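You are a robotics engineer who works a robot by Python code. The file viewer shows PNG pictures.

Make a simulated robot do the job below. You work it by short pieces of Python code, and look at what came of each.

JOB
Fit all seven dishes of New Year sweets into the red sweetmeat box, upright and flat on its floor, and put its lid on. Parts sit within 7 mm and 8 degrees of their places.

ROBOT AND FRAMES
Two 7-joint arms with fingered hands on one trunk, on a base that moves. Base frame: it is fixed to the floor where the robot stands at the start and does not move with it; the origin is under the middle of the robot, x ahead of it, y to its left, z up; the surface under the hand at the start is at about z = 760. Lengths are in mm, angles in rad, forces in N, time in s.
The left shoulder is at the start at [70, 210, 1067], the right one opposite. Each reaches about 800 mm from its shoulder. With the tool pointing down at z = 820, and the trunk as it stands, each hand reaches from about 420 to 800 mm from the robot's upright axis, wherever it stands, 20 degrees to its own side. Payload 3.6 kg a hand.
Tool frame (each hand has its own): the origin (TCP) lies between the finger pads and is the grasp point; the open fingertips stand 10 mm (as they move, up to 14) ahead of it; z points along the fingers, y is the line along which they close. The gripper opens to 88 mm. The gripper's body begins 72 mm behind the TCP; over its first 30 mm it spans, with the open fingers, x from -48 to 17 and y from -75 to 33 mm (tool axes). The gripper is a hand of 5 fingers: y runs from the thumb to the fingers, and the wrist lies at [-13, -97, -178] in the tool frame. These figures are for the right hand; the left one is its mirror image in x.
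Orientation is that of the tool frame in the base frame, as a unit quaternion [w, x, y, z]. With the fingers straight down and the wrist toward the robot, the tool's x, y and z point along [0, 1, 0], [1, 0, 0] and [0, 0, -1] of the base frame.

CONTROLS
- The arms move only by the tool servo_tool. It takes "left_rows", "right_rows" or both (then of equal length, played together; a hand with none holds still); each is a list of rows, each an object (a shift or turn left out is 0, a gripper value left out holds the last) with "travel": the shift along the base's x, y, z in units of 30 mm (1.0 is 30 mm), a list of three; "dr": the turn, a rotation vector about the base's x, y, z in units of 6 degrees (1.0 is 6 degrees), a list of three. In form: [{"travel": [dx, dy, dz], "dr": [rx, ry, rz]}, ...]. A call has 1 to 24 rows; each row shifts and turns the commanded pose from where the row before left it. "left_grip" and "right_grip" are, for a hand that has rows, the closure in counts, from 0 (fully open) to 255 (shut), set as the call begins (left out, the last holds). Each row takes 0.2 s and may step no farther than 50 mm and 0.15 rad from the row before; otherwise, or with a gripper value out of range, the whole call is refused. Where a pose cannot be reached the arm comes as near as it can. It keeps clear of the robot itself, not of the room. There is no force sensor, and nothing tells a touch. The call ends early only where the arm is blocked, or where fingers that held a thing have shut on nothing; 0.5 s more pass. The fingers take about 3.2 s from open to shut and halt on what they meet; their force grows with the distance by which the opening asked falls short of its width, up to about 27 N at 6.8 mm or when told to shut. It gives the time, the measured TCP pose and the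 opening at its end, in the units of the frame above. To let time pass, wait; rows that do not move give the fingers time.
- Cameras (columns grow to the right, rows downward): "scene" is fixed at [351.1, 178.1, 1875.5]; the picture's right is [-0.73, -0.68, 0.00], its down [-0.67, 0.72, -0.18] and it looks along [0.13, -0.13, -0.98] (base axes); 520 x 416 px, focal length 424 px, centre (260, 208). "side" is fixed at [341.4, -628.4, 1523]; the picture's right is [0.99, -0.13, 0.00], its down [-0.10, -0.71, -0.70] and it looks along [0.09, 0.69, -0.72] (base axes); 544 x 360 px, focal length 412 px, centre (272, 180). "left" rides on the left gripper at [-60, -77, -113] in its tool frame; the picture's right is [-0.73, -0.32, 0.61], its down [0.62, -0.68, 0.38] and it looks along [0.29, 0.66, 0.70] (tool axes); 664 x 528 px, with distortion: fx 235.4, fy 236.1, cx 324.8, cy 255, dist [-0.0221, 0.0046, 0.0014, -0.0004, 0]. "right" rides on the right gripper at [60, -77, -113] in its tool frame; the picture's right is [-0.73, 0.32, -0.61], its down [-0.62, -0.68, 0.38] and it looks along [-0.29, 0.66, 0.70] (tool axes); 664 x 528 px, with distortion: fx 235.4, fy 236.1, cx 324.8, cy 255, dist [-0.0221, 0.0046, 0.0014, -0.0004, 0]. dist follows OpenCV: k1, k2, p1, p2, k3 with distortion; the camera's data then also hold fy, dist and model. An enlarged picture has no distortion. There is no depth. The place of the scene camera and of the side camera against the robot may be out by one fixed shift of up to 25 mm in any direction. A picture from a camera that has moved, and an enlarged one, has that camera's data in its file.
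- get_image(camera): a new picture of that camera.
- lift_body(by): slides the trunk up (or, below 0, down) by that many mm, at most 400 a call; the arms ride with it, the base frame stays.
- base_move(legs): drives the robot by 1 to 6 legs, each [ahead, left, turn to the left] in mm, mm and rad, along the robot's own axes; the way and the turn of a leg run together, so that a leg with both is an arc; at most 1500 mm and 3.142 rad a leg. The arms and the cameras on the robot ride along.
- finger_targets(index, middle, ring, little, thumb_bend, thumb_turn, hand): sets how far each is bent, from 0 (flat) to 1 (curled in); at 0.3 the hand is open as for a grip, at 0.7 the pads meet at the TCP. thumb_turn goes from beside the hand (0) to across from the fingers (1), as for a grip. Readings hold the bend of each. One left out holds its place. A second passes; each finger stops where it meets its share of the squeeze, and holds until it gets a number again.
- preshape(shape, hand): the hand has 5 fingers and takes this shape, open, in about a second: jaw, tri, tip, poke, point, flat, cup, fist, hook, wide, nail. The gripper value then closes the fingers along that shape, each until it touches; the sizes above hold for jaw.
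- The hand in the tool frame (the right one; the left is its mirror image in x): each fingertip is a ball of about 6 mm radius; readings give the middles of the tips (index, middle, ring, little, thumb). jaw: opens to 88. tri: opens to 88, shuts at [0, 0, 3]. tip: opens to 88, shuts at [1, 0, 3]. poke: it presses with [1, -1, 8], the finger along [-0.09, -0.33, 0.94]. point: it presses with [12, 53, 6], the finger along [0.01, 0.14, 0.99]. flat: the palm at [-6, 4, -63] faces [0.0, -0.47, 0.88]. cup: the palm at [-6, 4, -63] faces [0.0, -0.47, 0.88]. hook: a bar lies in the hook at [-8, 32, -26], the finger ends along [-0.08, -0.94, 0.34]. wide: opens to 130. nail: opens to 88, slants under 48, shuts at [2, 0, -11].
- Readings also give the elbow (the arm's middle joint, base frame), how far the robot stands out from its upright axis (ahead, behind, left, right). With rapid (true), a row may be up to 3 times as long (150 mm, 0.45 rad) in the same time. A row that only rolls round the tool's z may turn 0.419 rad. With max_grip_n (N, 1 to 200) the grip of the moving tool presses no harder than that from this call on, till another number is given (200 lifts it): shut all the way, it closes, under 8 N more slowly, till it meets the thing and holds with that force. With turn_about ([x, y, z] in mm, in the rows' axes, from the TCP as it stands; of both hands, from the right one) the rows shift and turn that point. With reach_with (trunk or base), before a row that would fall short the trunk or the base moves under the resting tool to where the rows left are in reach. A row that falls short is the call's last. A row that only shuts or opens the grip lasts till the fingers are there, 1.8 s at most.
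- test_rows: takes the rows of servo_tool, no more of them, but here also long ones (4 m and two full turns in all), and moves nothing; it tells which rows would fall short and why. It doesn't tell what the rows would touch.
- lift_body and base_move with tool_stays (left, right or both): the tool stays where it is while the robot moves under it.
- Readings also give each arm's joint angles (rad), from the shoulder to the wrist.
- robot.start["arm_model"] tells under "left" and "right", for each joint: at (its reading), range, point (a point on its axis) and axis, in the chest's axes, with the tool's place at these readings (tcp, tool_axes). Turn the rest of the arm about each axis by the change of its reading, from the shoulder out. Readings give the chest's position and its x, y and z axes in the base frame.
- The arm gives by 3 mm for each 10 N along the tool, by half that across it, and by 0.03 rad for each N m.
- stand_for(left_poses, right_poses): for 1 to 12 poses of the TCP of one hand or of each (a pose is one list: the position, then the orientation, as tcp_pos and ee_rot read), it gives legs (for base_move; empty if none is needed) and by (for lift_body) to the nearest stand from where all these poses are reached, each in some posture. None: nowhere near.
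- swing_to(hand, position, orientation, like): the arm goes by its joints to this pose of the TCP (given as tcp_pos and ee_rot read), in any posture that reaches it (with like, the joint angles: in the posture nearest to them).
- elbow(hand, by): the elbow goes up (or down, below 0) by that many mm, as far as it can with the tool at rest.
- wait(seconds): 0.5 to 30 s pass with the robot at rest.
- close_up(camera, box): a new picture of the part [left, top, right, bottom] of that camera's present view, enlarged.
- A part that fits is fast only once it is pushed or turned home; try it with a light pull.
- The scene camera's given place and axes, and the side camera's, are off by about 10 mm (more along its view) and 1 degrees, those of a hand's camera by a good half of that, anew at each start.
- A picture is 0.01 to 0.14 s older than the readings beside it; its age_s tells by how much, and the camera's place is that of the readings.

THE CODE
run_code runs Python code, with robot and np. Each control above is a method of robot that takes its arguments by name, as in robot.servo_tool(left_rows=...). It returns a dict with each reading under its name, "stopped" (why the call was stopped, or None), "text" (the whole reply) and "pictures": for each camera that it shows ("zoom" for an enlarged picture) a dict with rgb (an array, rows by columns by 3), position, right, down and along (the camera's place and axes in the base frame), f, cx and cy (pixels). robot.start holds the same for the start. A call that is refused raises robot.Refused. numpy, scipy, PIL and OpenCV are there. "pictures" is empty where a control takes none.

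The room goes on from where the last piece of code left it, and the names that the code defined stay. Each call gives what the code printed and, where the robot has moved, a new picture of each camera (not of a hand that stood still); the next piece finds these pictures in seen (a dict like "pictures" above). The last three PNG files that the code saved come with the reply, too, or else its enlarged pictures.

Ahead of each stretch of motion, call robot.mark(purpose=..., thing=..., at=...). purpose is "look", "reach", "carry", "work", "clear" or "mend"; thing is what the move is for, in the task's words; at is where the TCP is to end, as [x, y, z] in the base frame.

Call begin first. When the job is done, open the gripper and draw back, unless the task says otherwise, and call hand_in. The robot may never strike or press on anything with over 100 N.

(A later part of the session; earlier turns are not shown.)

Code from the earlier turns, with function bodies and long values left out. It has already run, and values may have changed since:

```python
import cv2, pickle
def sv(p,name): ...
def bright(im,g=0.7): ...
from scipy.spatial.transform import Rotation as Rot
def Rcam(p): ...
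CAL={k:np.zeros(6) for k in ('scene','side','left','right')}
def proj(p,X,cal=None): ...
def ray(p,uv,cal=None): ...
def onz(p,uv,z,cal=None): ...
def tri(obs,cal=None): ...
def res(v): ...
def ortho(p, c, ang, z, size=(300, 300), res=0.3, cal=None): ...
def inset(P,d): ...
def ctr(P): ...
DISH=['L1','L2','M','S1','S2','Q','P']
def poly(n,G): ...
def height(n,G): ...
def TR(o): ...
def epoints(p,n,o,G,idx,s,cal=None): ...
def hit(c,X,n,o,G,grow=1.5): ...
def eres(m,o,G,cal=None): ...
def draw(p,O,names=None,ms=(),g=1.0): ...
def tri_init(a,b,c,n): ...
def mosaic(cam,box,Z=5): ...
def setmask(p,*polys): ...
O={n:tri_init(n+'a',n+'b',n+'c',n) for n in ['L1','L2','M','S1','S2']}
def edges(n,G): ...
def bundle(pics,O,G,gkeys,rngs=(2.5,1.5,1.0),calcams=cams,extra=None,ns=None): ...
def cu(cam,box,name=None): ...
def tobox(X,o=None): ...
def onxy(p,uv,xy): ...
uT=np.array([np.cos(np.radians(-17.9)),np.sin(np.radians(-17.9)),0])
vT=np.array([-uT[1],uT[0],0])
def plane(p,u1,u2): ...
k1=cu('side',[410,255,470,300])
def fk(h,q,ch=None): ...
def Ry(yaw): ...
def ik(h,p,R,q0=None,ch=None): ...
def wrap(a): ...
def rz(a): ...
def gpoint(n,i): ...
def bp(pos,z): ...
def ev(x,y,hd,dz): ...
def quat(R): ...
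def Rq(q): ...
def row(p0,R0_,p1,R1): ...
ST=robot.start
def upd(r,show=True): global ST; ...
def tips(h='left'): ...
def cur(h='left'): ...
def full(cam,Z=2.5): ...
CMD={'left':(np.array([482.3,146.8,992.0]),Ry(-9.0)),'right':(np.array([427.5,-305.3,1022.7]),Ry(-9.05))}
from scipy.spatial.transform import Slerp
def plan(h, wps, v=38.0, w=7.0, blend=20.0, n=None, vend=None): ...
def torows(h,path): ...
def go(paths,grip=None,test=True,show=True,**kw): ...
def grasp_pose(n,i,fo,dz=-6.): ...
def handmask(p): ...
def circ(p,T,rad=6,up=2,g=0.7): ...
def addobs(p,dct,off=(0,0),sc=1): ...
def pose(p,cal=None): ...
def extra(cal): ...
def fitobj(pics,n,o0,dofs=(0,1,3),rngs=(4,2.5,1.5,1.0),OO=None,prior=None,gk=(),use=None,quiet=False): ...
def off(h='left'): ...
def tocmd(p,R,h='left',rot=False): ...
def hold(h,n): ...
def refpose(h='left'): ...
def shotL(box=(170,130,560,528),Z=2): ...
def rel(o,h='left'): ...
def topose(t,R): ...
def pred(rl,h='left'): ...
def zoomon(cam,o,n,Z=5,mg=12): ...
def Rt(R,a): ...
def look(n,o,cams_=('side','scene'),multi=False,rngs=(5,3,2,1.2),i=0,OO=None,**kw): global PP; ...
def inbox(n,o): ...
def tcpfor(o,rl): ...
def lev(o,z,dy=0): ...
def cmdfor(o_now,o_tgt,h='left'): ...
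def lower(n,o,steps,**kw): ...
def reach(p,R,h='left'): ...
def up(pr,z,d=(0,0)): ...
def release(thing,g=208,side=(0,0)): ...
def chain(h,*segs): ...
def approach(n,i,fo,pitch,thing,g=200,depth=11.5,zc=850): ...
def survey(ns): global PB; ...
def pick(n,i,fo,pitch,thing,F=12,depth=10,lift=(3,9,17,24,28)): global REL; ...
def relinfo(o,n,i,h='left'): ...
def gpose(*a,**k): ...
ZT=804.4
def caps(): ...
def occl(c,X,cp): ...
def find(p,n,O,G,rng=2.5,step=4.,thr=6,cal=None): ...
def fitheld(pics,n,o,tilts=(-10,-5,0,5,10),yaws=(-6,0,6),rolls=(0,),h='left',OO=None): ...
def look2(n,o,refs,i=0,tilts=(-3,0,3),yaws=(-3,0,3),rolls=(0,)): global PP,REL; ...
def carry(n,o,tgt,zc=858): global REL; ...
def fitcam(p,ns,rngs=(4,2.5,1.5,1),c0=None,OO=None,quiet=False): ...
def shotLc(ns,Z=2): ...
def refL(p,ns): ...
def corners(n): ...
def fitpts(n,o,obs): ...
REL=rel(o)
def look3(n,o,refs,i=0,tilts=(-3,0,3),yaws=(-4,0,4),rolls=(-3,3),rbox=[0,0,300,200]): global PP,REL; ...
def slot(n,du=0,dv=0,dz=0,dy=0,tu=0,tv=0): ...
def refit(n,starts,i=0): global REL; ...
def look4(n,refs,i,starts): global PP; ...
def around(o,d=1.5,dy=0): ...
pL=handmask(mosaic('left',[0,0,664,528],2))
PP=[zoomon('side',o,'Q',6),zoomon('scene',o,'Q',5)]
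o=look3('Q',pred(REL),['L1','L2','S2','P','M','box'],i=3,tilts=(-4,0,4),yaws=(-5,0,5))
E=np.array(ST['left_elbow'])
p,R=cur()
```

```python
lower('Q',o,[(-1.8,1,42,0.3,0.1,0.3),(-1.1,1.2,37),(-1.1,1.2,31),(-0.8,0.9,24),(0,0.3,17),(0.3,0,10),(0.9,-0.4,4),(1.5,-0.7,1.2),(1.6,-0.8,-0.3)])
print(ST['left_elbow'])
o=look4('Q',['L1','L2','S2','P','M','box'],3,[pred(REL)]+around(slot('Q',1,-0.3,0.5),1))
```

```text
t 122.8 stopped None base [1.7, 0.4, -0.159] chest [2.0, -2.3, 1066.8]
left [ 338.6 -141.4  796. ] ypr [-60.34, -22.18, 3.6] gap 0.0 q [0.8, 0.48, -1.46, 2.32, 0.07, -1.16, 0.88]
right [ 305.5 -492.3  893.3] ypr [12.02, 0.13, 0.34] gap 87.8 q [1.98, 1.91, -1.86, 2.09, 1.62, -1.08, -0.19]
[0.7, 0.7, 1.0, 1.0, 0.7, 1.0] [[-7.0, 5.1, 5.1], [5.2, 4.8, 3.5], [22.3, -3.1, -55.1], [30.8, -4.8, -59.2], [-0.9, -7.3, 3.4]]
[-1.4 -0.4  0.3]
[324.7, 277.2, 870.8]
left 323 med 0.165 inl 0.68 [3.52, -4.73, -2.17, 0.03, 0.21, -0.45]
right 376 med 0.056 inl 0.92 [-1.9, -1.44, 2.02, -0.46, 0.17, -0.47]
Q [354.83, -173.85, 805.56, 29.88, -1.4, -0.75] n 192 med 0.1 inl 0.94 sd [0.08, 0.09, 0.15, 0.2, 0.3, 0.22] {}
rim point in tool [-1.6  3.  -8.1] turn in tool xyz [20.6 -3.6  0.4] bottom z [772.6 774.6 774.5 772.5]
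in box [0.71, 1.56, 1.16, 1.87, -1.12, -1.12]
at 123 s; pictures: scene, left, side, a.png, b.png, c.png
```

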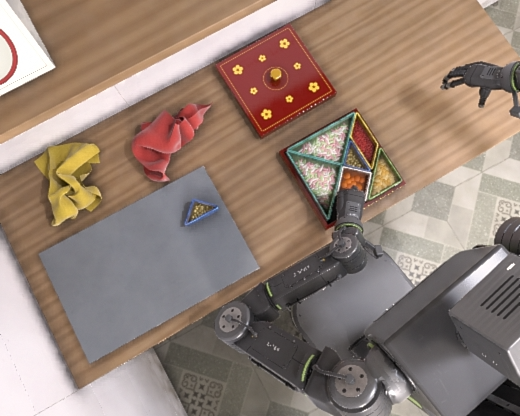

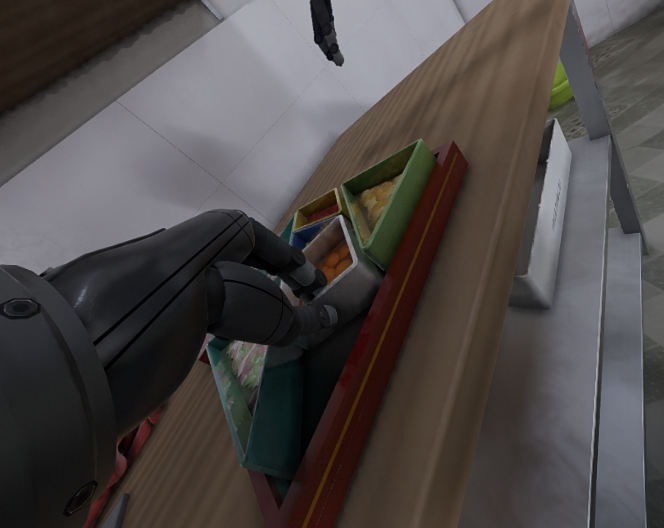

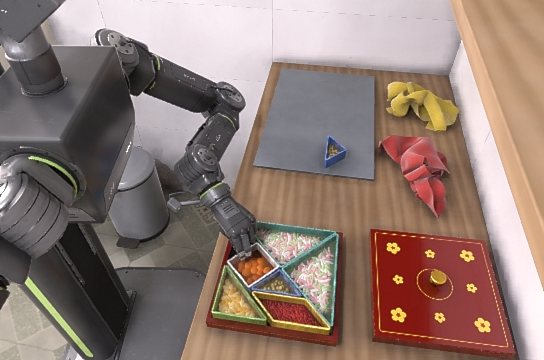

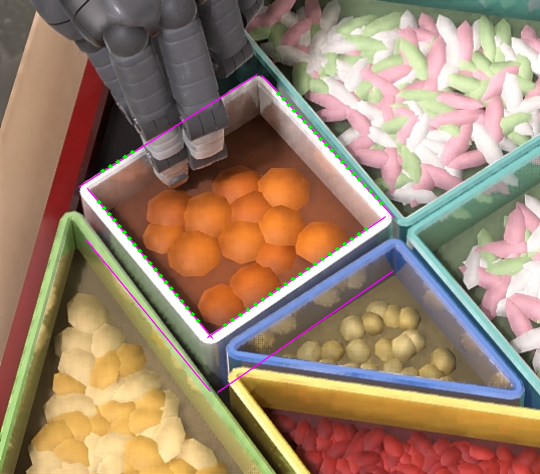

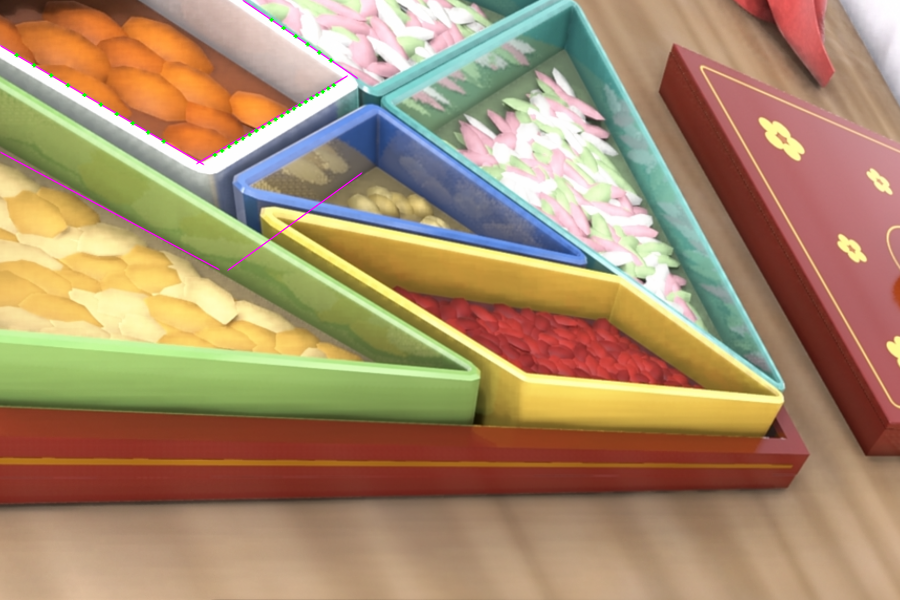

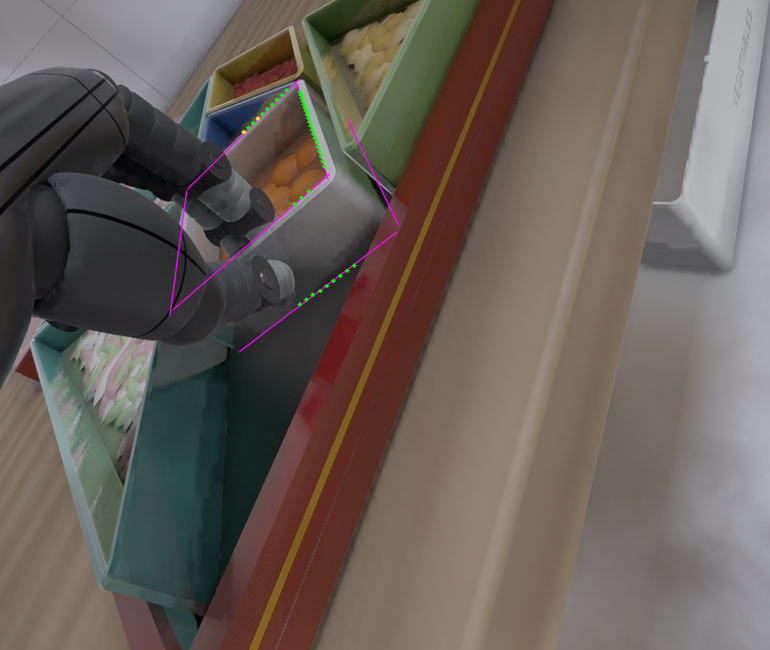

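```python
lower('Q',o,[(1.6,-0.2,0.8,0.7,-0.4,-0.4),(2.5,-1.9,0.3,-0.4,0.2,0.2)],show=False)
release('square dish')
c=CMD['left'];go({'left':[up(c,8),up(c,24),up(c,38)]})
print(ST['left_elbow'])
O['Q']=slot('Q',1.8,-1.0)
survey(['L1','L2','S2','P','M','Q'])
```

```text
[0.7, 0.7, 1.0, 1.0, 0.7, 1.0] [[-7.0, 5.1, 5.1], [9.5, 4.4, 2.3], [22.3, -3.1, -55.1], [30.8, -4.8, -59.2], [-0.4, -6.9, 2.1]]
[ 0.4 -1.3  0.3]
t 126.6 stopped None base [1.7, 0.4, -0.159] chest [2.0, -2.3, 1066.8]
left [ 341.7 -142.9  835.3] ypr [-62.66, -20.48, 3.72] gap 17.9 q [0.91, 0.45, -1.4, 2.37, 0.27, -1.23, 0.84]
right [ 305.5 -492.2  893.2] ypr [12.02, 0.13, 0.34] gap 87.8 q [1.98, 1.91, -1.86, 2.09, 1.62, -1.08, -0.19]
[346.2, 267.2, 891.4]
box [406.29, -191.15, 786.8, -17.0, 0.0, 0.0] n 176 med 0.06 inl 1.0 sd [0.07, 0.07, 0.05] {}
L1 [1.0, 0.14, -0.05, -0.1, -0.05, -0.19] 215
L2 [2.83, 0.75, 0.16, 0.32, 0.06, 0.28] 188
S2 [-0.13, 1.45, 0.01, 1.51, -1.37, 0.68] 112
P [2.89, -0.55, 0.02, 0.18, -0.44, 0.18] 200
M [-1.17, -1.21, 0.3, -0.05, 0.18, 0.37] 146
Q [0.63, 1.74, -6.78, 1.29, -0.4, -1.61] 76
at 127 s; pictures: scene, left, side, a.png
```

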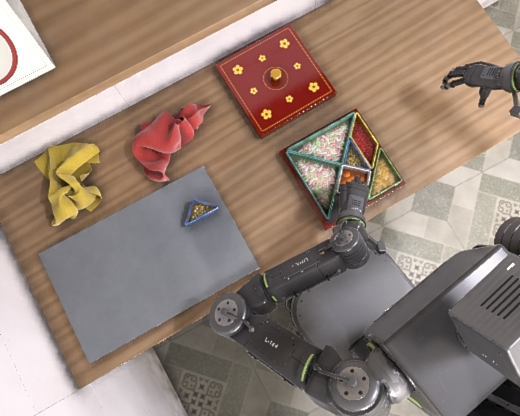

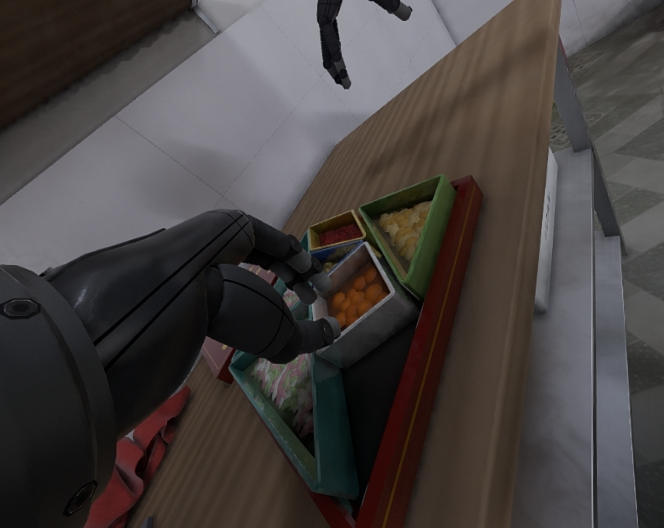

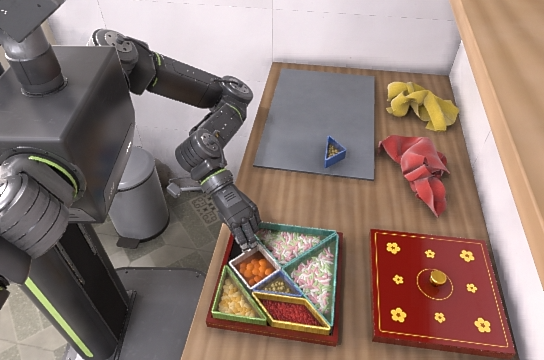

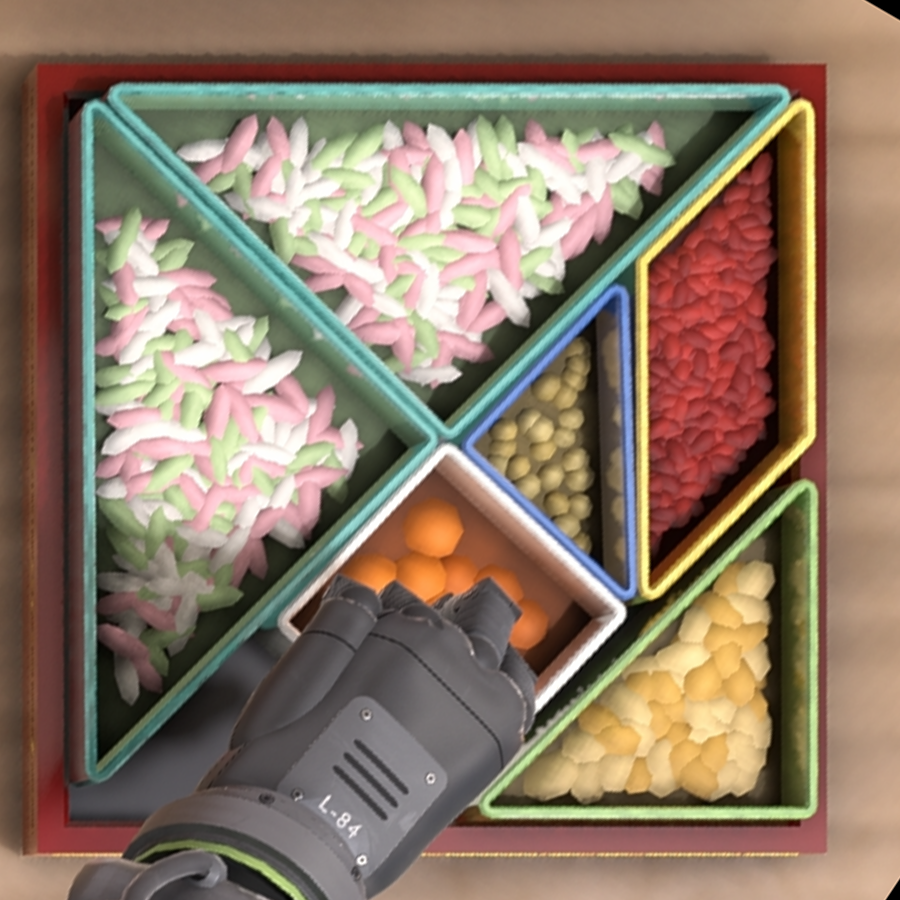

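```python
BIAS=np.array([1.8,0,0])
g0=gpose(O['S1'],'S1',0,180,-10,10.5);g1=gpose(slot('S1'),'S1',0,180,-10,10.5)
def interp(a,b,n):
    sl=Slerp([0,1],Rot.from_matrix([a[1],b[1]]));return [(a[0]+(b[0]-a[0])*f,sl(f).as_matrix()) for f in np.linspace(0,1,n+1)[1:]]
pth=interp(CMD['left'],up(g0,50),8)+[g0,up(g0,55)]+interp(up(g0,55),up(g1,48),10)+[up(g1,20),g1]
print(robot.test_rows(left_rows=torows('left',pth))['text'])
def survey(ns,new=True):
    global PB
    if new: PB=[mosaic('scene',[270,100,415,240],5),mosaic('side',[198,200,355,352],5)]
    O['box']=fitobj(PB,'box',O['box'],(0,1,3),(1.5,1,0.8))
    for n in ns:
        best=None
        for u in(-2,0,2,4):
            for v in(-2,0,2):
                oo=fitobj(PB,n,slot(n,u,v),(0,1,3),(2,1.2,0.8),quiet=True)
                if best is None or fitobj.score>best[0]: best=(fitobj.score,oo)
        O[n]=fitobj(PB,n,best[1],range(6),(1.2,0.8),quiet=True);print(n,inbox(n,O[n]).tolist(),fitobj.score)
    im,_=ortho(PB[0],O['box'],O['box'][3],ZT,(270,270),0.3);sv(im,'a.png')
O['Q']=slot('Q',3,-0.5);survey(['S2','Q'],False)
```

```text
every row is in reach
left fingertips at the last pose, as now bent (base frame): [[333.0, -118.0, 797.0], [337.0, -103.0, 797.0], [314.0, -83.0, 843.0], [315.0, -72.0, 847.0], [307.0, -103.0, 793.0]]
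box [406.29, -191.15, 786.8, -17.0, 0.0, 0.0] n 163 med 0.06 inl 1.0 sd [0.07, 0.08, 0.05] {}
S2 [2.28, -0.8, -0.17, 1.58, -0.22, -0.05] 125
Q [4.81, -0.63, 0.11, 1.67, -0.69, 0.35] 114
at 127 s; pictures: scene, side, a.png
```

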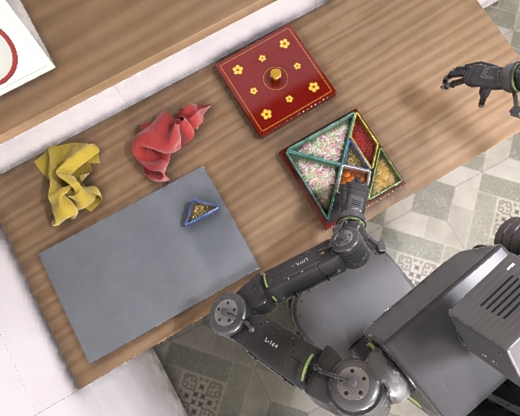

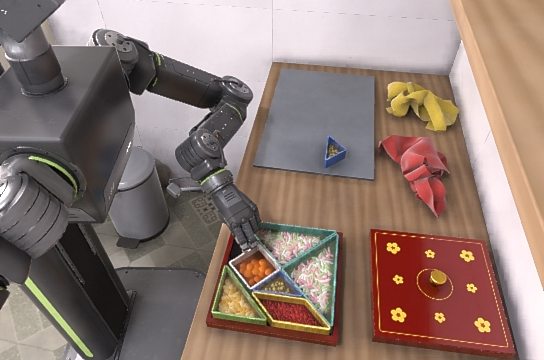

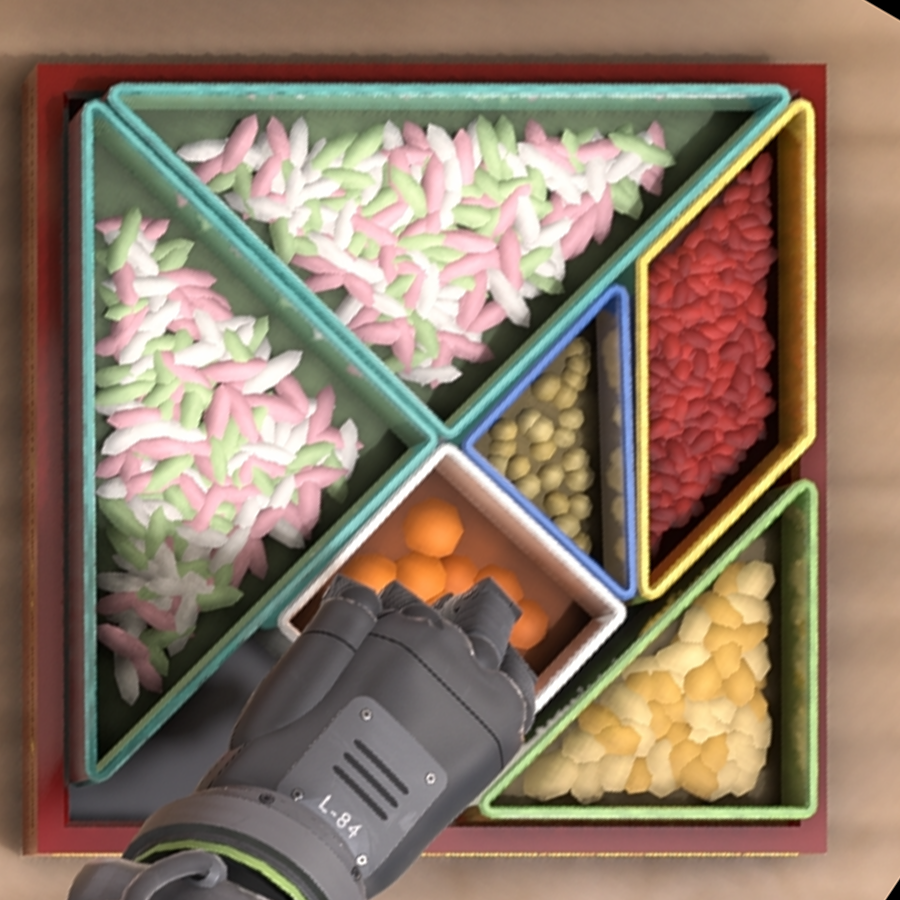

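```python
robot.mark(purpose='reach',thing='second small triangular dish',at=g0[0].tolist())
ga=up(g0,0,-2*uT[:2]);c=CMD['left'];d=ga[0]-c[0];d[2]=0;d/=np.linalg.norm(d)
pth=plan('left',[(np.r_[(c[0]+25*d)[:2],850],c[1]),(np.r_[(ga[0]-25*d)[:2],848],ga[1]),up(ga,27)],v=42,w=7.5)+[up(ga,16),up(ga,7),up(ga,2),ga]
go({'left':pth},grip={'left':210});tips();print(off()[0],ST['left_elbow']);relinfo(O['S1'],'S1',0)
o=fitobj([zoomon('side',O['S1'],'S1',6),zoomon('scene',O['S1'],'S1',5)],'S1',O['S1'],(0,1,3),(3,2,1))
survey(['L1','L2','S2','P','M','Q'])
sv(cv2.resize(cu('side',[300,120,365,170])['rgb'],None,fx=1.7,fy=1.7),'b.png')
```

```text
t 130.3 stopped None base [1.7, 0.4, -0.159] chest [1.7, -0.4, 1066.5]
left [582.  151.1 792.5] ypr [-17.55, -9.68, 0.02] gap 17.1 q [0.91, 1.08, -1.14, 1.96, 0.63, -0.94, 0.89]
right [ 305.6 -491.8  893.4] ypr [12.02, 0.13, 0.34] gap 87.8 q [1.98, 1.91, -1.86, 2.08, 1.62, -1.08, -0.2]
[0.63, 0.63, 0.95, 0.96, 0.62, 1.0] [[-8.4, 12.9, 2.5], [8.4, 14.3, 2.8], [20.5, -5.9, -46.2], [31.0, -6.4, -51.5], [0.0, -13.8, 1.7]]
[ 0.8 -0.5 -0.7] [284.8, 430.9, 973.9]
rim point in tool [-0.3  0.6 -7.9] turn in tool xyz [ 9.7 -0.   0.2] bottom z [768.4 768.4 768.4]
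S1 [596.37, 146.23, 800.38, -17.71, 0.0, 0.0] n 66 med 0.06 inl 1.0 sd [0.28, 0.17, 0.38] {}
box [406.28, -191.14, 786.8, -16.99, 0.0, 0.0] n 193 med 0.06 inl 0.99 sd [0.06, 0.08, 0.04] {}
L1 [1.0, 0.1, -0.01, -0.11, -0.08, -0.21] 209
L2 [2.83, 0.77, 0.01, 0.3, -0.04, 0.08] 236
S2 [2.47, -0.83, -0.46, 1.57, -1.24, -0.3] 105
P [2.93, -0.56, 0.05, 0.19, -0.38, 0.11] 192
M [-1.17, -1.18, 0.23, -0.08, -0.03, 0.43] 153
Q [4.89, -0.68, 0.34, 1.67, -0.27, 0.43] 178
at 130 s; pictures: scene, left, side, a.png, b.png
```

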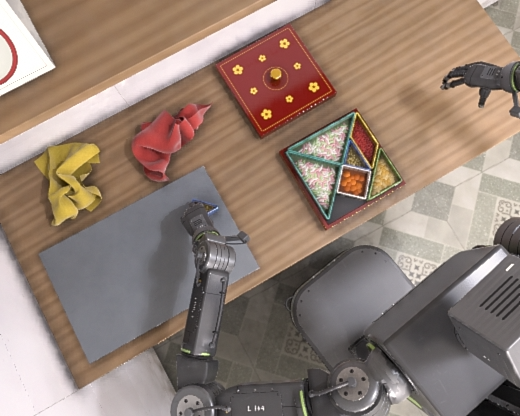

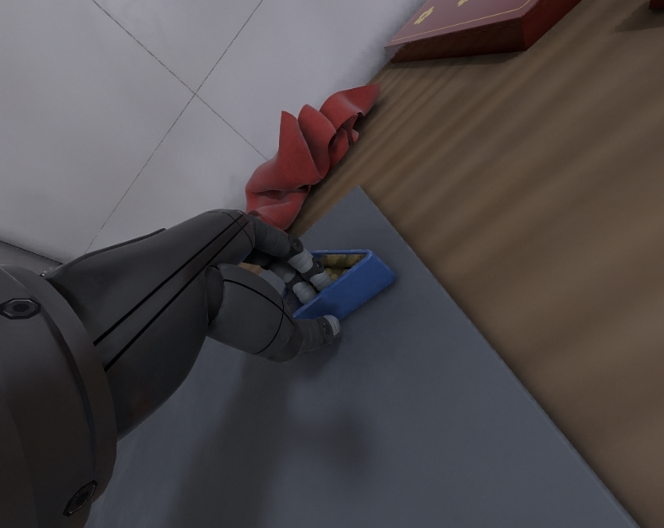

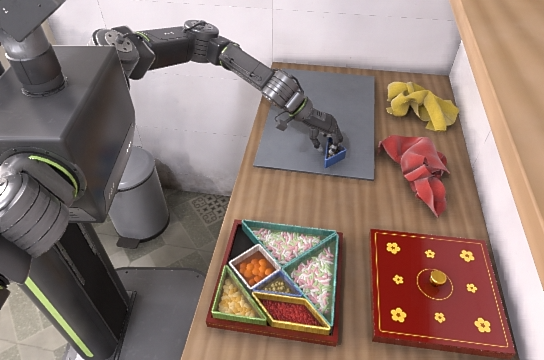

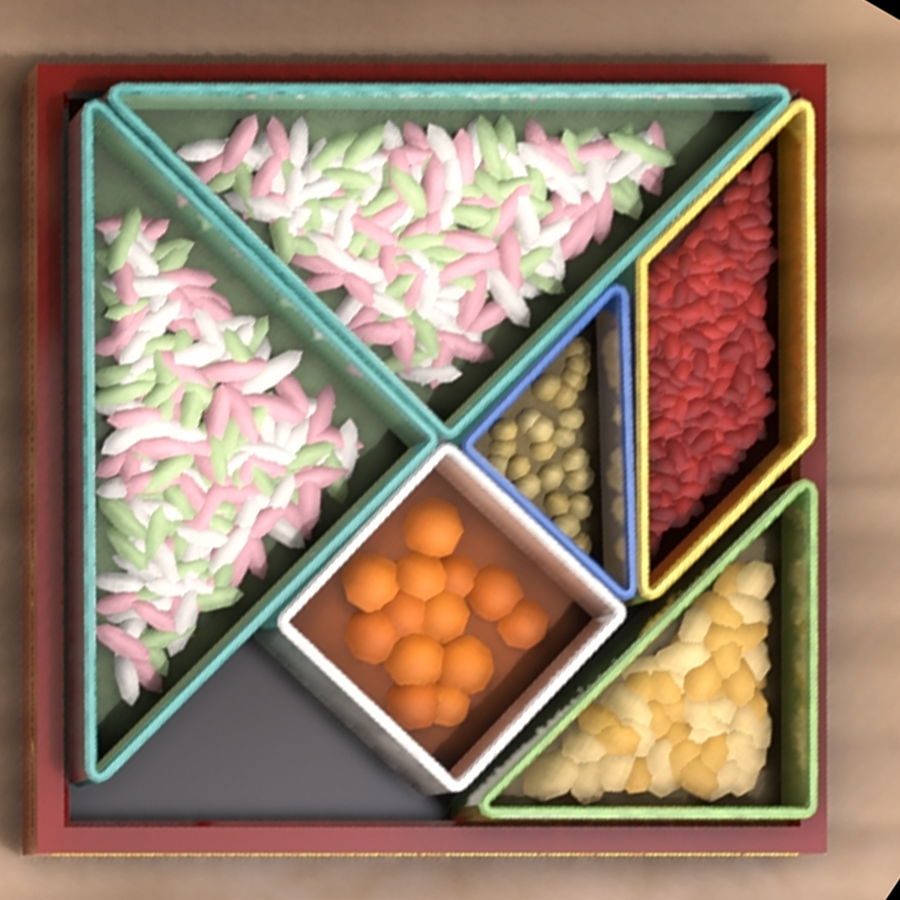

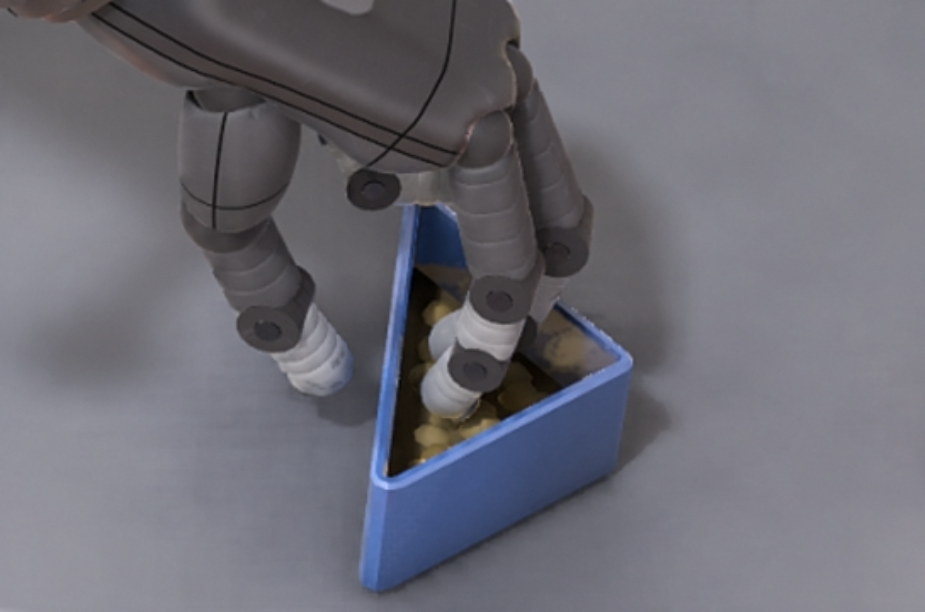

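```python
BIAS=np.array([0.8,0,0])
pick('S1',0,180,-10,'second small triangular dish',9,depth=9.5)
o=pred(REL);pL=handmask(mosaic('left',[0,0,664,528],2));CAL['now']=np.array([4.6,-4.5,-3,-0.25,0.33,-0.5])-CAL['left'];pL['id']='now'
PP=[zoomon('side',o,'S1',6),zoomon('scene',o,'S1',5),pL]
o=fitheld(PP,'S1',o,tilts=(-5,0,5),yaws=(-5,0,5),rolls=(-3,3));relinfo(o,'S1',0);O['S1']=o
sv(draw(PP[0],{'S1':o},ms=fitobj.ms),'a.png');sv(draw(PP[1],{'S1':o},ms=fitobj.ms),'b.png');sv(draw(pL,{'S1':o},ms=fitobj.ms,g=0.7)[350:800,480:950],'c.png')
```

```text
[0.7, 0.7, 0.97, 0.98, 0.67, 1.0] [[-7.5, 5.5, 2.7], [7.5, 5.8, 2.3], [21.1, -6.3, -48.6], [29.8, -7.1, -53.1], [-0.4, -6.7, 0.5]]
[ 0.1  0.3 -1.5]
t 133.2 stopped None base [1.7, 0.4, -0.159] chest [1.8, -0.4, 1066.5]
left [579.1 151.8 822.3] ypr [-17.64, -9.69, 0.03] gap 0.2 q [0.96, 1.09, -1.11, 2.0, 0.7, -1.0, 0.86]
right [ 308.2 -490.2  891.6] ypr [12.02, 0.13, 0.34] gap 87.8 q [1.98, 1.91, -1.86, 2.08, 1.62, -1.08, -0.2]
[0.69, 0.7, 1.0, 1.0, 0.69, 1.0] [[-6.4, 4.1, 4.3], [8.1, 5.0, 2.9], [20.5, -5.7, -55.0], [30.5, -6.4, -57.9], [0.0, -7.0, 2.1]]
[-3.   0.8  0.1]
S1 [593.42, 145.6, 828.94, -19.61, -0.09, 2.49] n 107 med 0.09 inl 0.96 sd [0.26, 0.21, 0.21, 0.33, 0.44, 0.42] {}
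rim point in tool [-1.   0.8 -7.2] turn in tool xyz [12.  -1.1  1.9] bottom z [796.8 798.4 795.6]
at 133 s; pictures: scene, left, side, a.png, b.png, c.png
```

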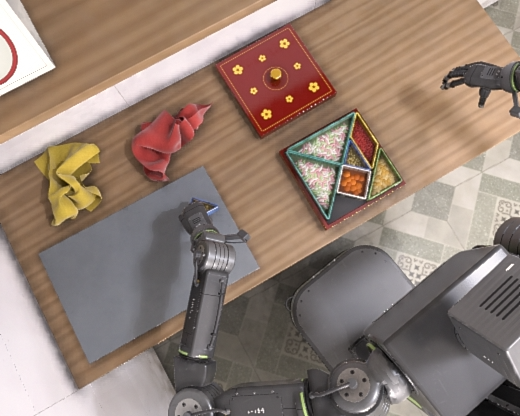

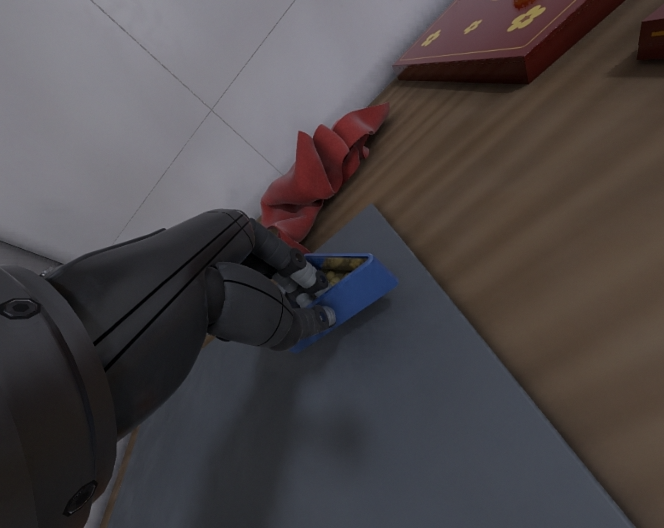

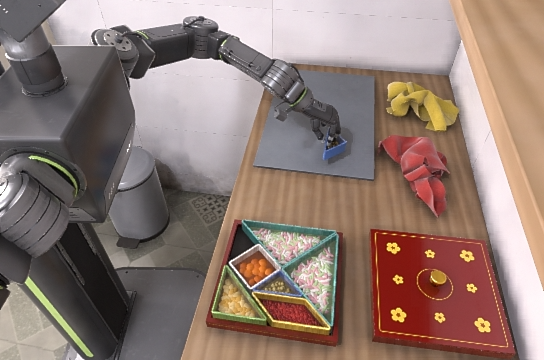

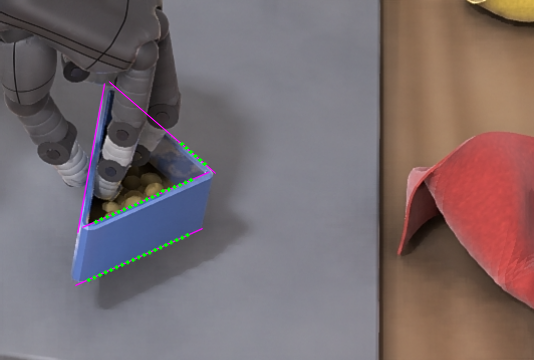

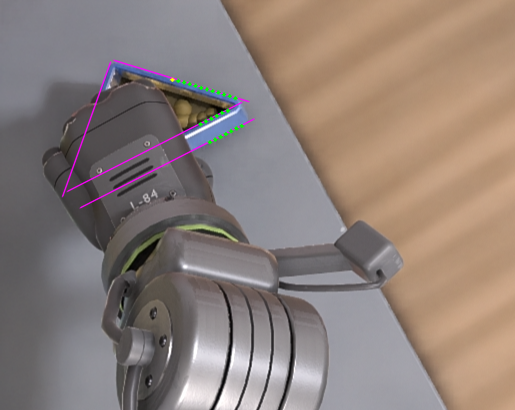

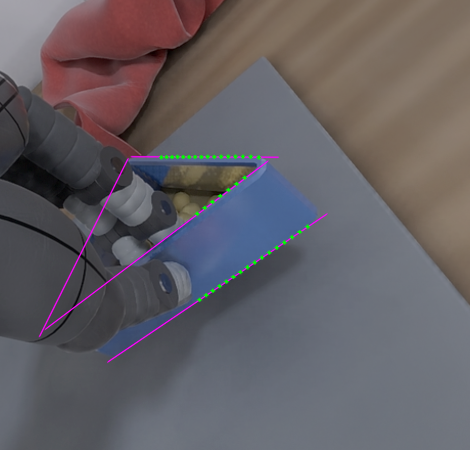

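```python
carry('S1',o,(1,-0.3,41),zc=856)
print(ST['left_elbow'])
o=look3('S1',pred(REL),['L1','L2','S2','P','M','Q','box'],i=0,tilts=(-3,0,3),yaws=(-4,0,4))
```

```text
t 136.4 stopped None base [1.7, 0.4, -0.159] chest [1.3, -3.7, 1067.0]
left [ 320.9 -105.2  839.4] ypr [-15.06, -11.72, 1.14] gap 0.2 q [2.15, -0.22, -2.12, 2.36, 0.97, -1.41, 2.62]
right [ 308.2 -490.6  891.4] ypr [12.02, 0.13, 0.34] gap 87.8 q [2.0, 1.91, -1.87, 2.09, 1.62, -1.09, -0.19]
[0.69, 0.7, 1.0, 1.0, 0.69, 1.0] [[-6.4, 4.1, 4.3], [8.1, 5.0, 2.9], [20.5, -5.7, -55.0], [30.5, -6.4, -57.9], [0.0, -7.0, 2.1]]
[-0.4  1.6  1.2]
[339.2, 63.1, 1213.3]
left 508 med 0.09 inl 0.88 [2.95, -5.46, -2.16, -0.11, 0.38, -0.45]
right 373 med 0.12 inl 0.88 [-2.44, -0.54, 1.83, -0.47, 0.18, -0.46]
S1 [334.6, -109.34, 845.58, -16.91, 0.39, 1.12] n 102 med 0.05 inl 0.96 sd [0.17, 0.18, 0.22, 0.3, 0.44, 0.43] {}
left 508 med 0.088 inl 0.89 [2.95, -5.46, -2.16, -0.11, 0.38, -0.45]
right 373 med 0.12 inl 0.88 [-2.53, -0.52, 1.78, -0.48, 0.19, -0.45]
S1 [334.6, -109.34, 845.59, -16.91, 0.4, 1.12] n 102 med 0.05 inl 0.96 sd [0.17, 0.18, 0.22, 0.3, 0.44, 0.43] {}
rim point in tool [ 0.2 -0.3 -6.7] turn in tool xyz [12.9 -1.3  2. ] bottom z [814.  813.9 812.9]
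in box [-0.85, 2.32, 41.19, 0.08, 0.05, 1.19]
at 136 s; pictures: scene, left, side, a.png, b.png, c.png
```

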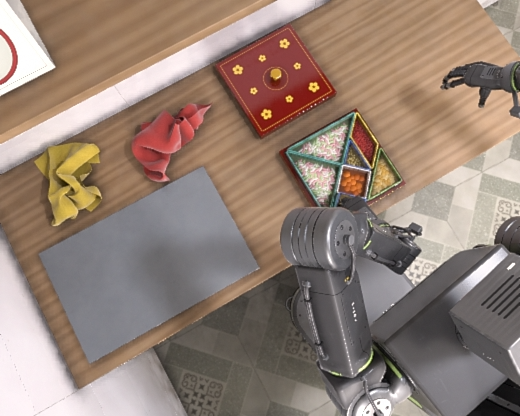

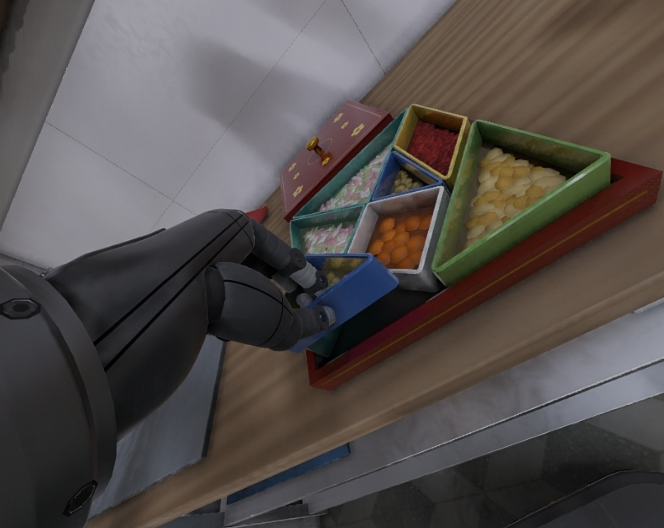

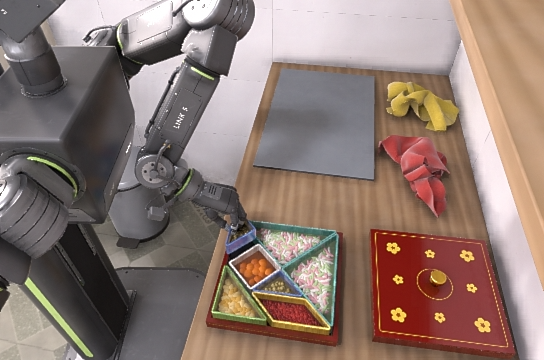

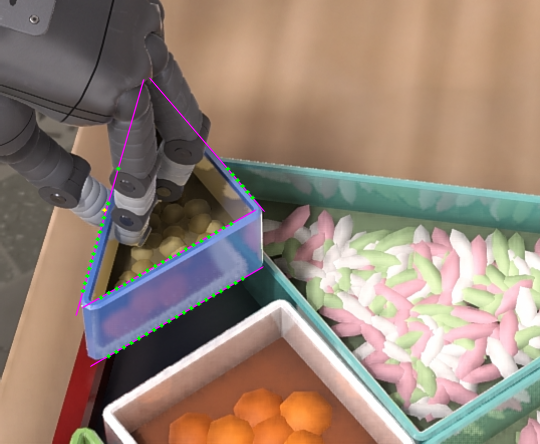

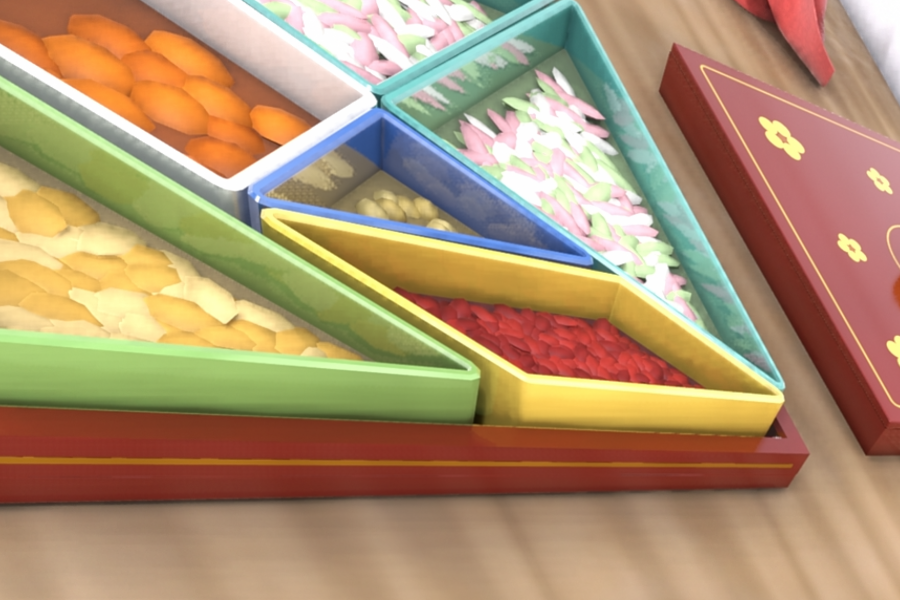

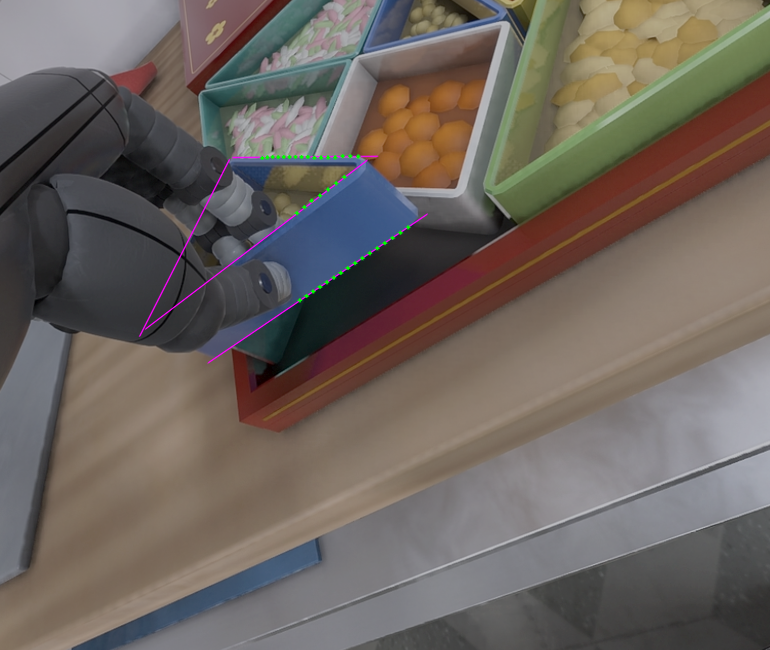

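```python
lower('S1',o,[(-0.6,0.8,40,0,0,0.9),(-0.2,-0.6,36,0,0,0.5),(0,-0.8,29,0,0,0.2),(1,-0.8,22),(1.8,-0.8,16),(1.8,-0.8,10),(1.5,-0.7,4),(1.2,-0.6,-0.2)])
o=look4('S1',['L1','L2','S2','P','M','Q','box'],0,[pred(REL)]+around(slot('S1',1,-0.7,0.5),1))
```

```text
t 138.5 stopped None base [1.7, 0.4, -0.159] chest [-0.1, -2.4, 1067.8]
left [ 320.3 -109.4  797.2] ypr [-15.06, -13.17, 0.76] gap 0.2 q [2.07, -0.34, -2.24, 2.3, 0.88, -1.41, 2.74]
right [ 307.7 -490.6  891.5] ypr [12.02, 0.13, 0.34] gap 87.8 q [2.0, 1.91, -1.87, 2.09, 1.62, -1.09, -0.19]
[0.68, 0.7, 1.0, 1.0, 0.69, 1.0] [[-6.4, 4.1, 4.3], [8.3, 4.4, 4.1], [20.9, -5.3, -54.8], [31.5, -5.2, -59.4], [0.0, -7.0, 2.1]]
[-2.3  0.9  0.7]
left 517 med 0.121 inl 0.9 [3.84, -5.03, -1.77, -0.19, 0.37, -0.4]
right 377 med 0.108 inl 0.9 [-2.32, -1.13, 2.73, -0.44, 0.2, -0.47]
S1 [334.97, -114.48, 805.26, -17.23, 0.24, 0.22] n 67 med 0.05 inl 0.96 sd [0.21, 0.18, 0.5, 0.36, 1.19, 0.69] {}
rim point in tool [-0.4  1.4 -8. ] turn in tool xyz [13.4 -0.8  2.3] bottom z [773.5 773.2 773.1]
in box [1.0, -2.49, 0.86, -0.24, 0.17, 0.28]
at 139 s; pictures: scene, left, side, a.png, b.png, c.png
```

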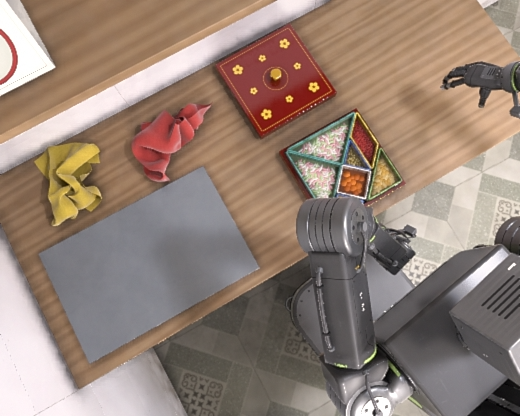

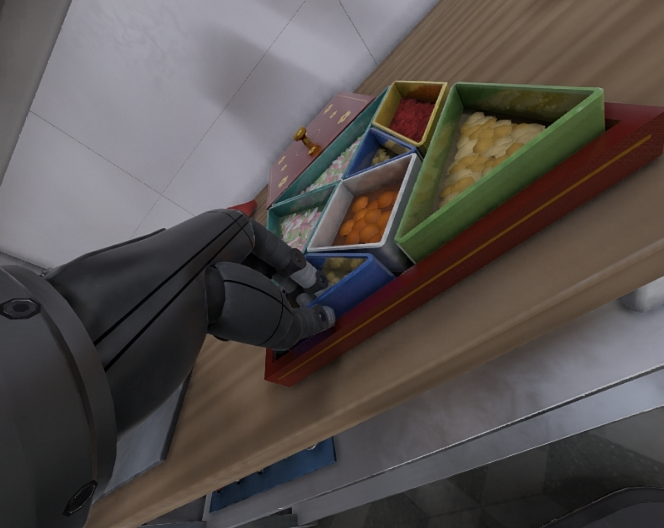

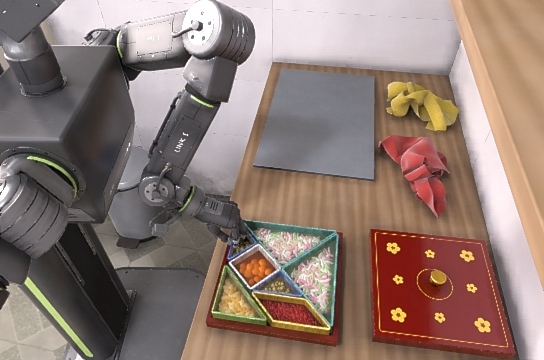

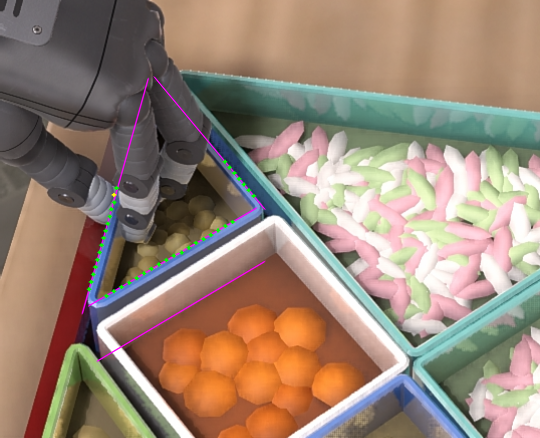

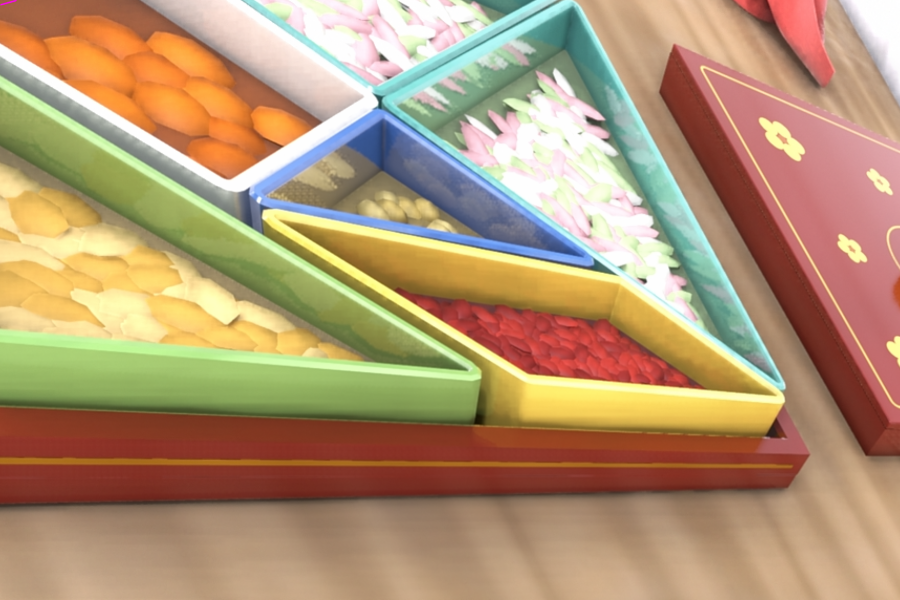

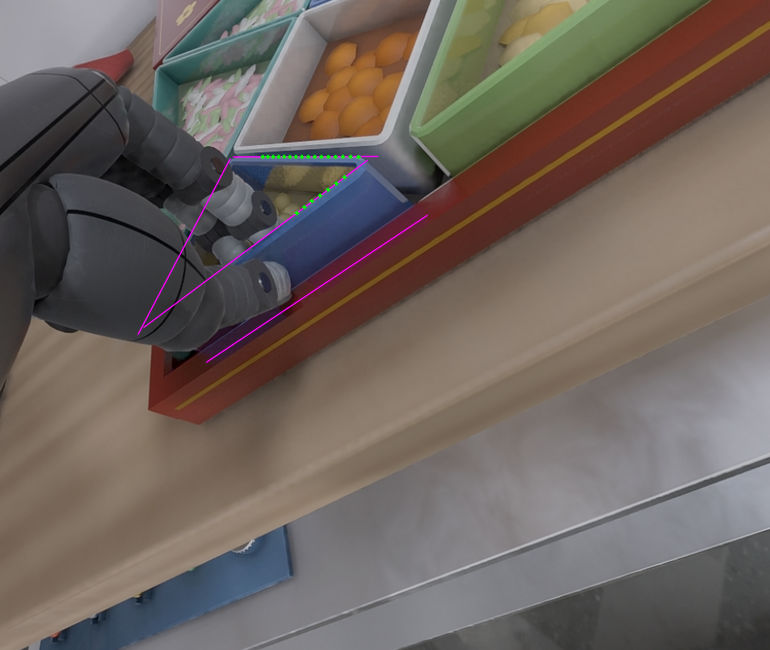

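```python
release('second small triangular dish',g=212,side=-1.0*uT[:2])
c=CMD['left'];park=(np.array([470,130,860.]),Ry(-55))
robot.mark(purpose='clear',thing='second small triangular dish',at=park[0].tolist())
pth=[up(c,8),up(c,24)];CMD['left']=pth[-1]
pth+=plan('left',[up(c,52,(10,15)),park],v=42,w=7.5);CMD['left']=c
go({'left':pth})
O['S1']=slot('S1',1,-2.5)
survey(DISH)
k1=cu('right',[290,60,340,115]);sv(k1,'b.png')
```

```text
NOT MOVED left hand would fall short: row 6, 7, 8 (row 6: joint 4 at its end (1 is at the shoulder); short by 13.0 mm and 0.035 rad; another posture of the arm reaches the last pose; with reach_with the robot looks for a place from which the rows are in reach)
left fingertips at the last pose, as now bent (base frame): [[471.0, 116.0, 856.0], [483.0, 125.0, 857.0], [483.0, 147.0, 906.0], [490.0, 154.0, 912.0], [459.0, 144.0, 857.0]]
Traceback (most recent call last):
  File "code68", line 7, in <module>
    go({'left':pth})
    ~~^^^^^^^^^^^^^^
  File "code15", line 34, in go
    if not t.startswith('every row'): print('NOT MOVED',t);raise RuntimeError('unreachable')
                                                           ^^^^^^^^^^^^^^^^^^^^^^^^^^^^^^^^^
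RuntimeError: unreachable
at 141 s; pictures: scene, left, side
```

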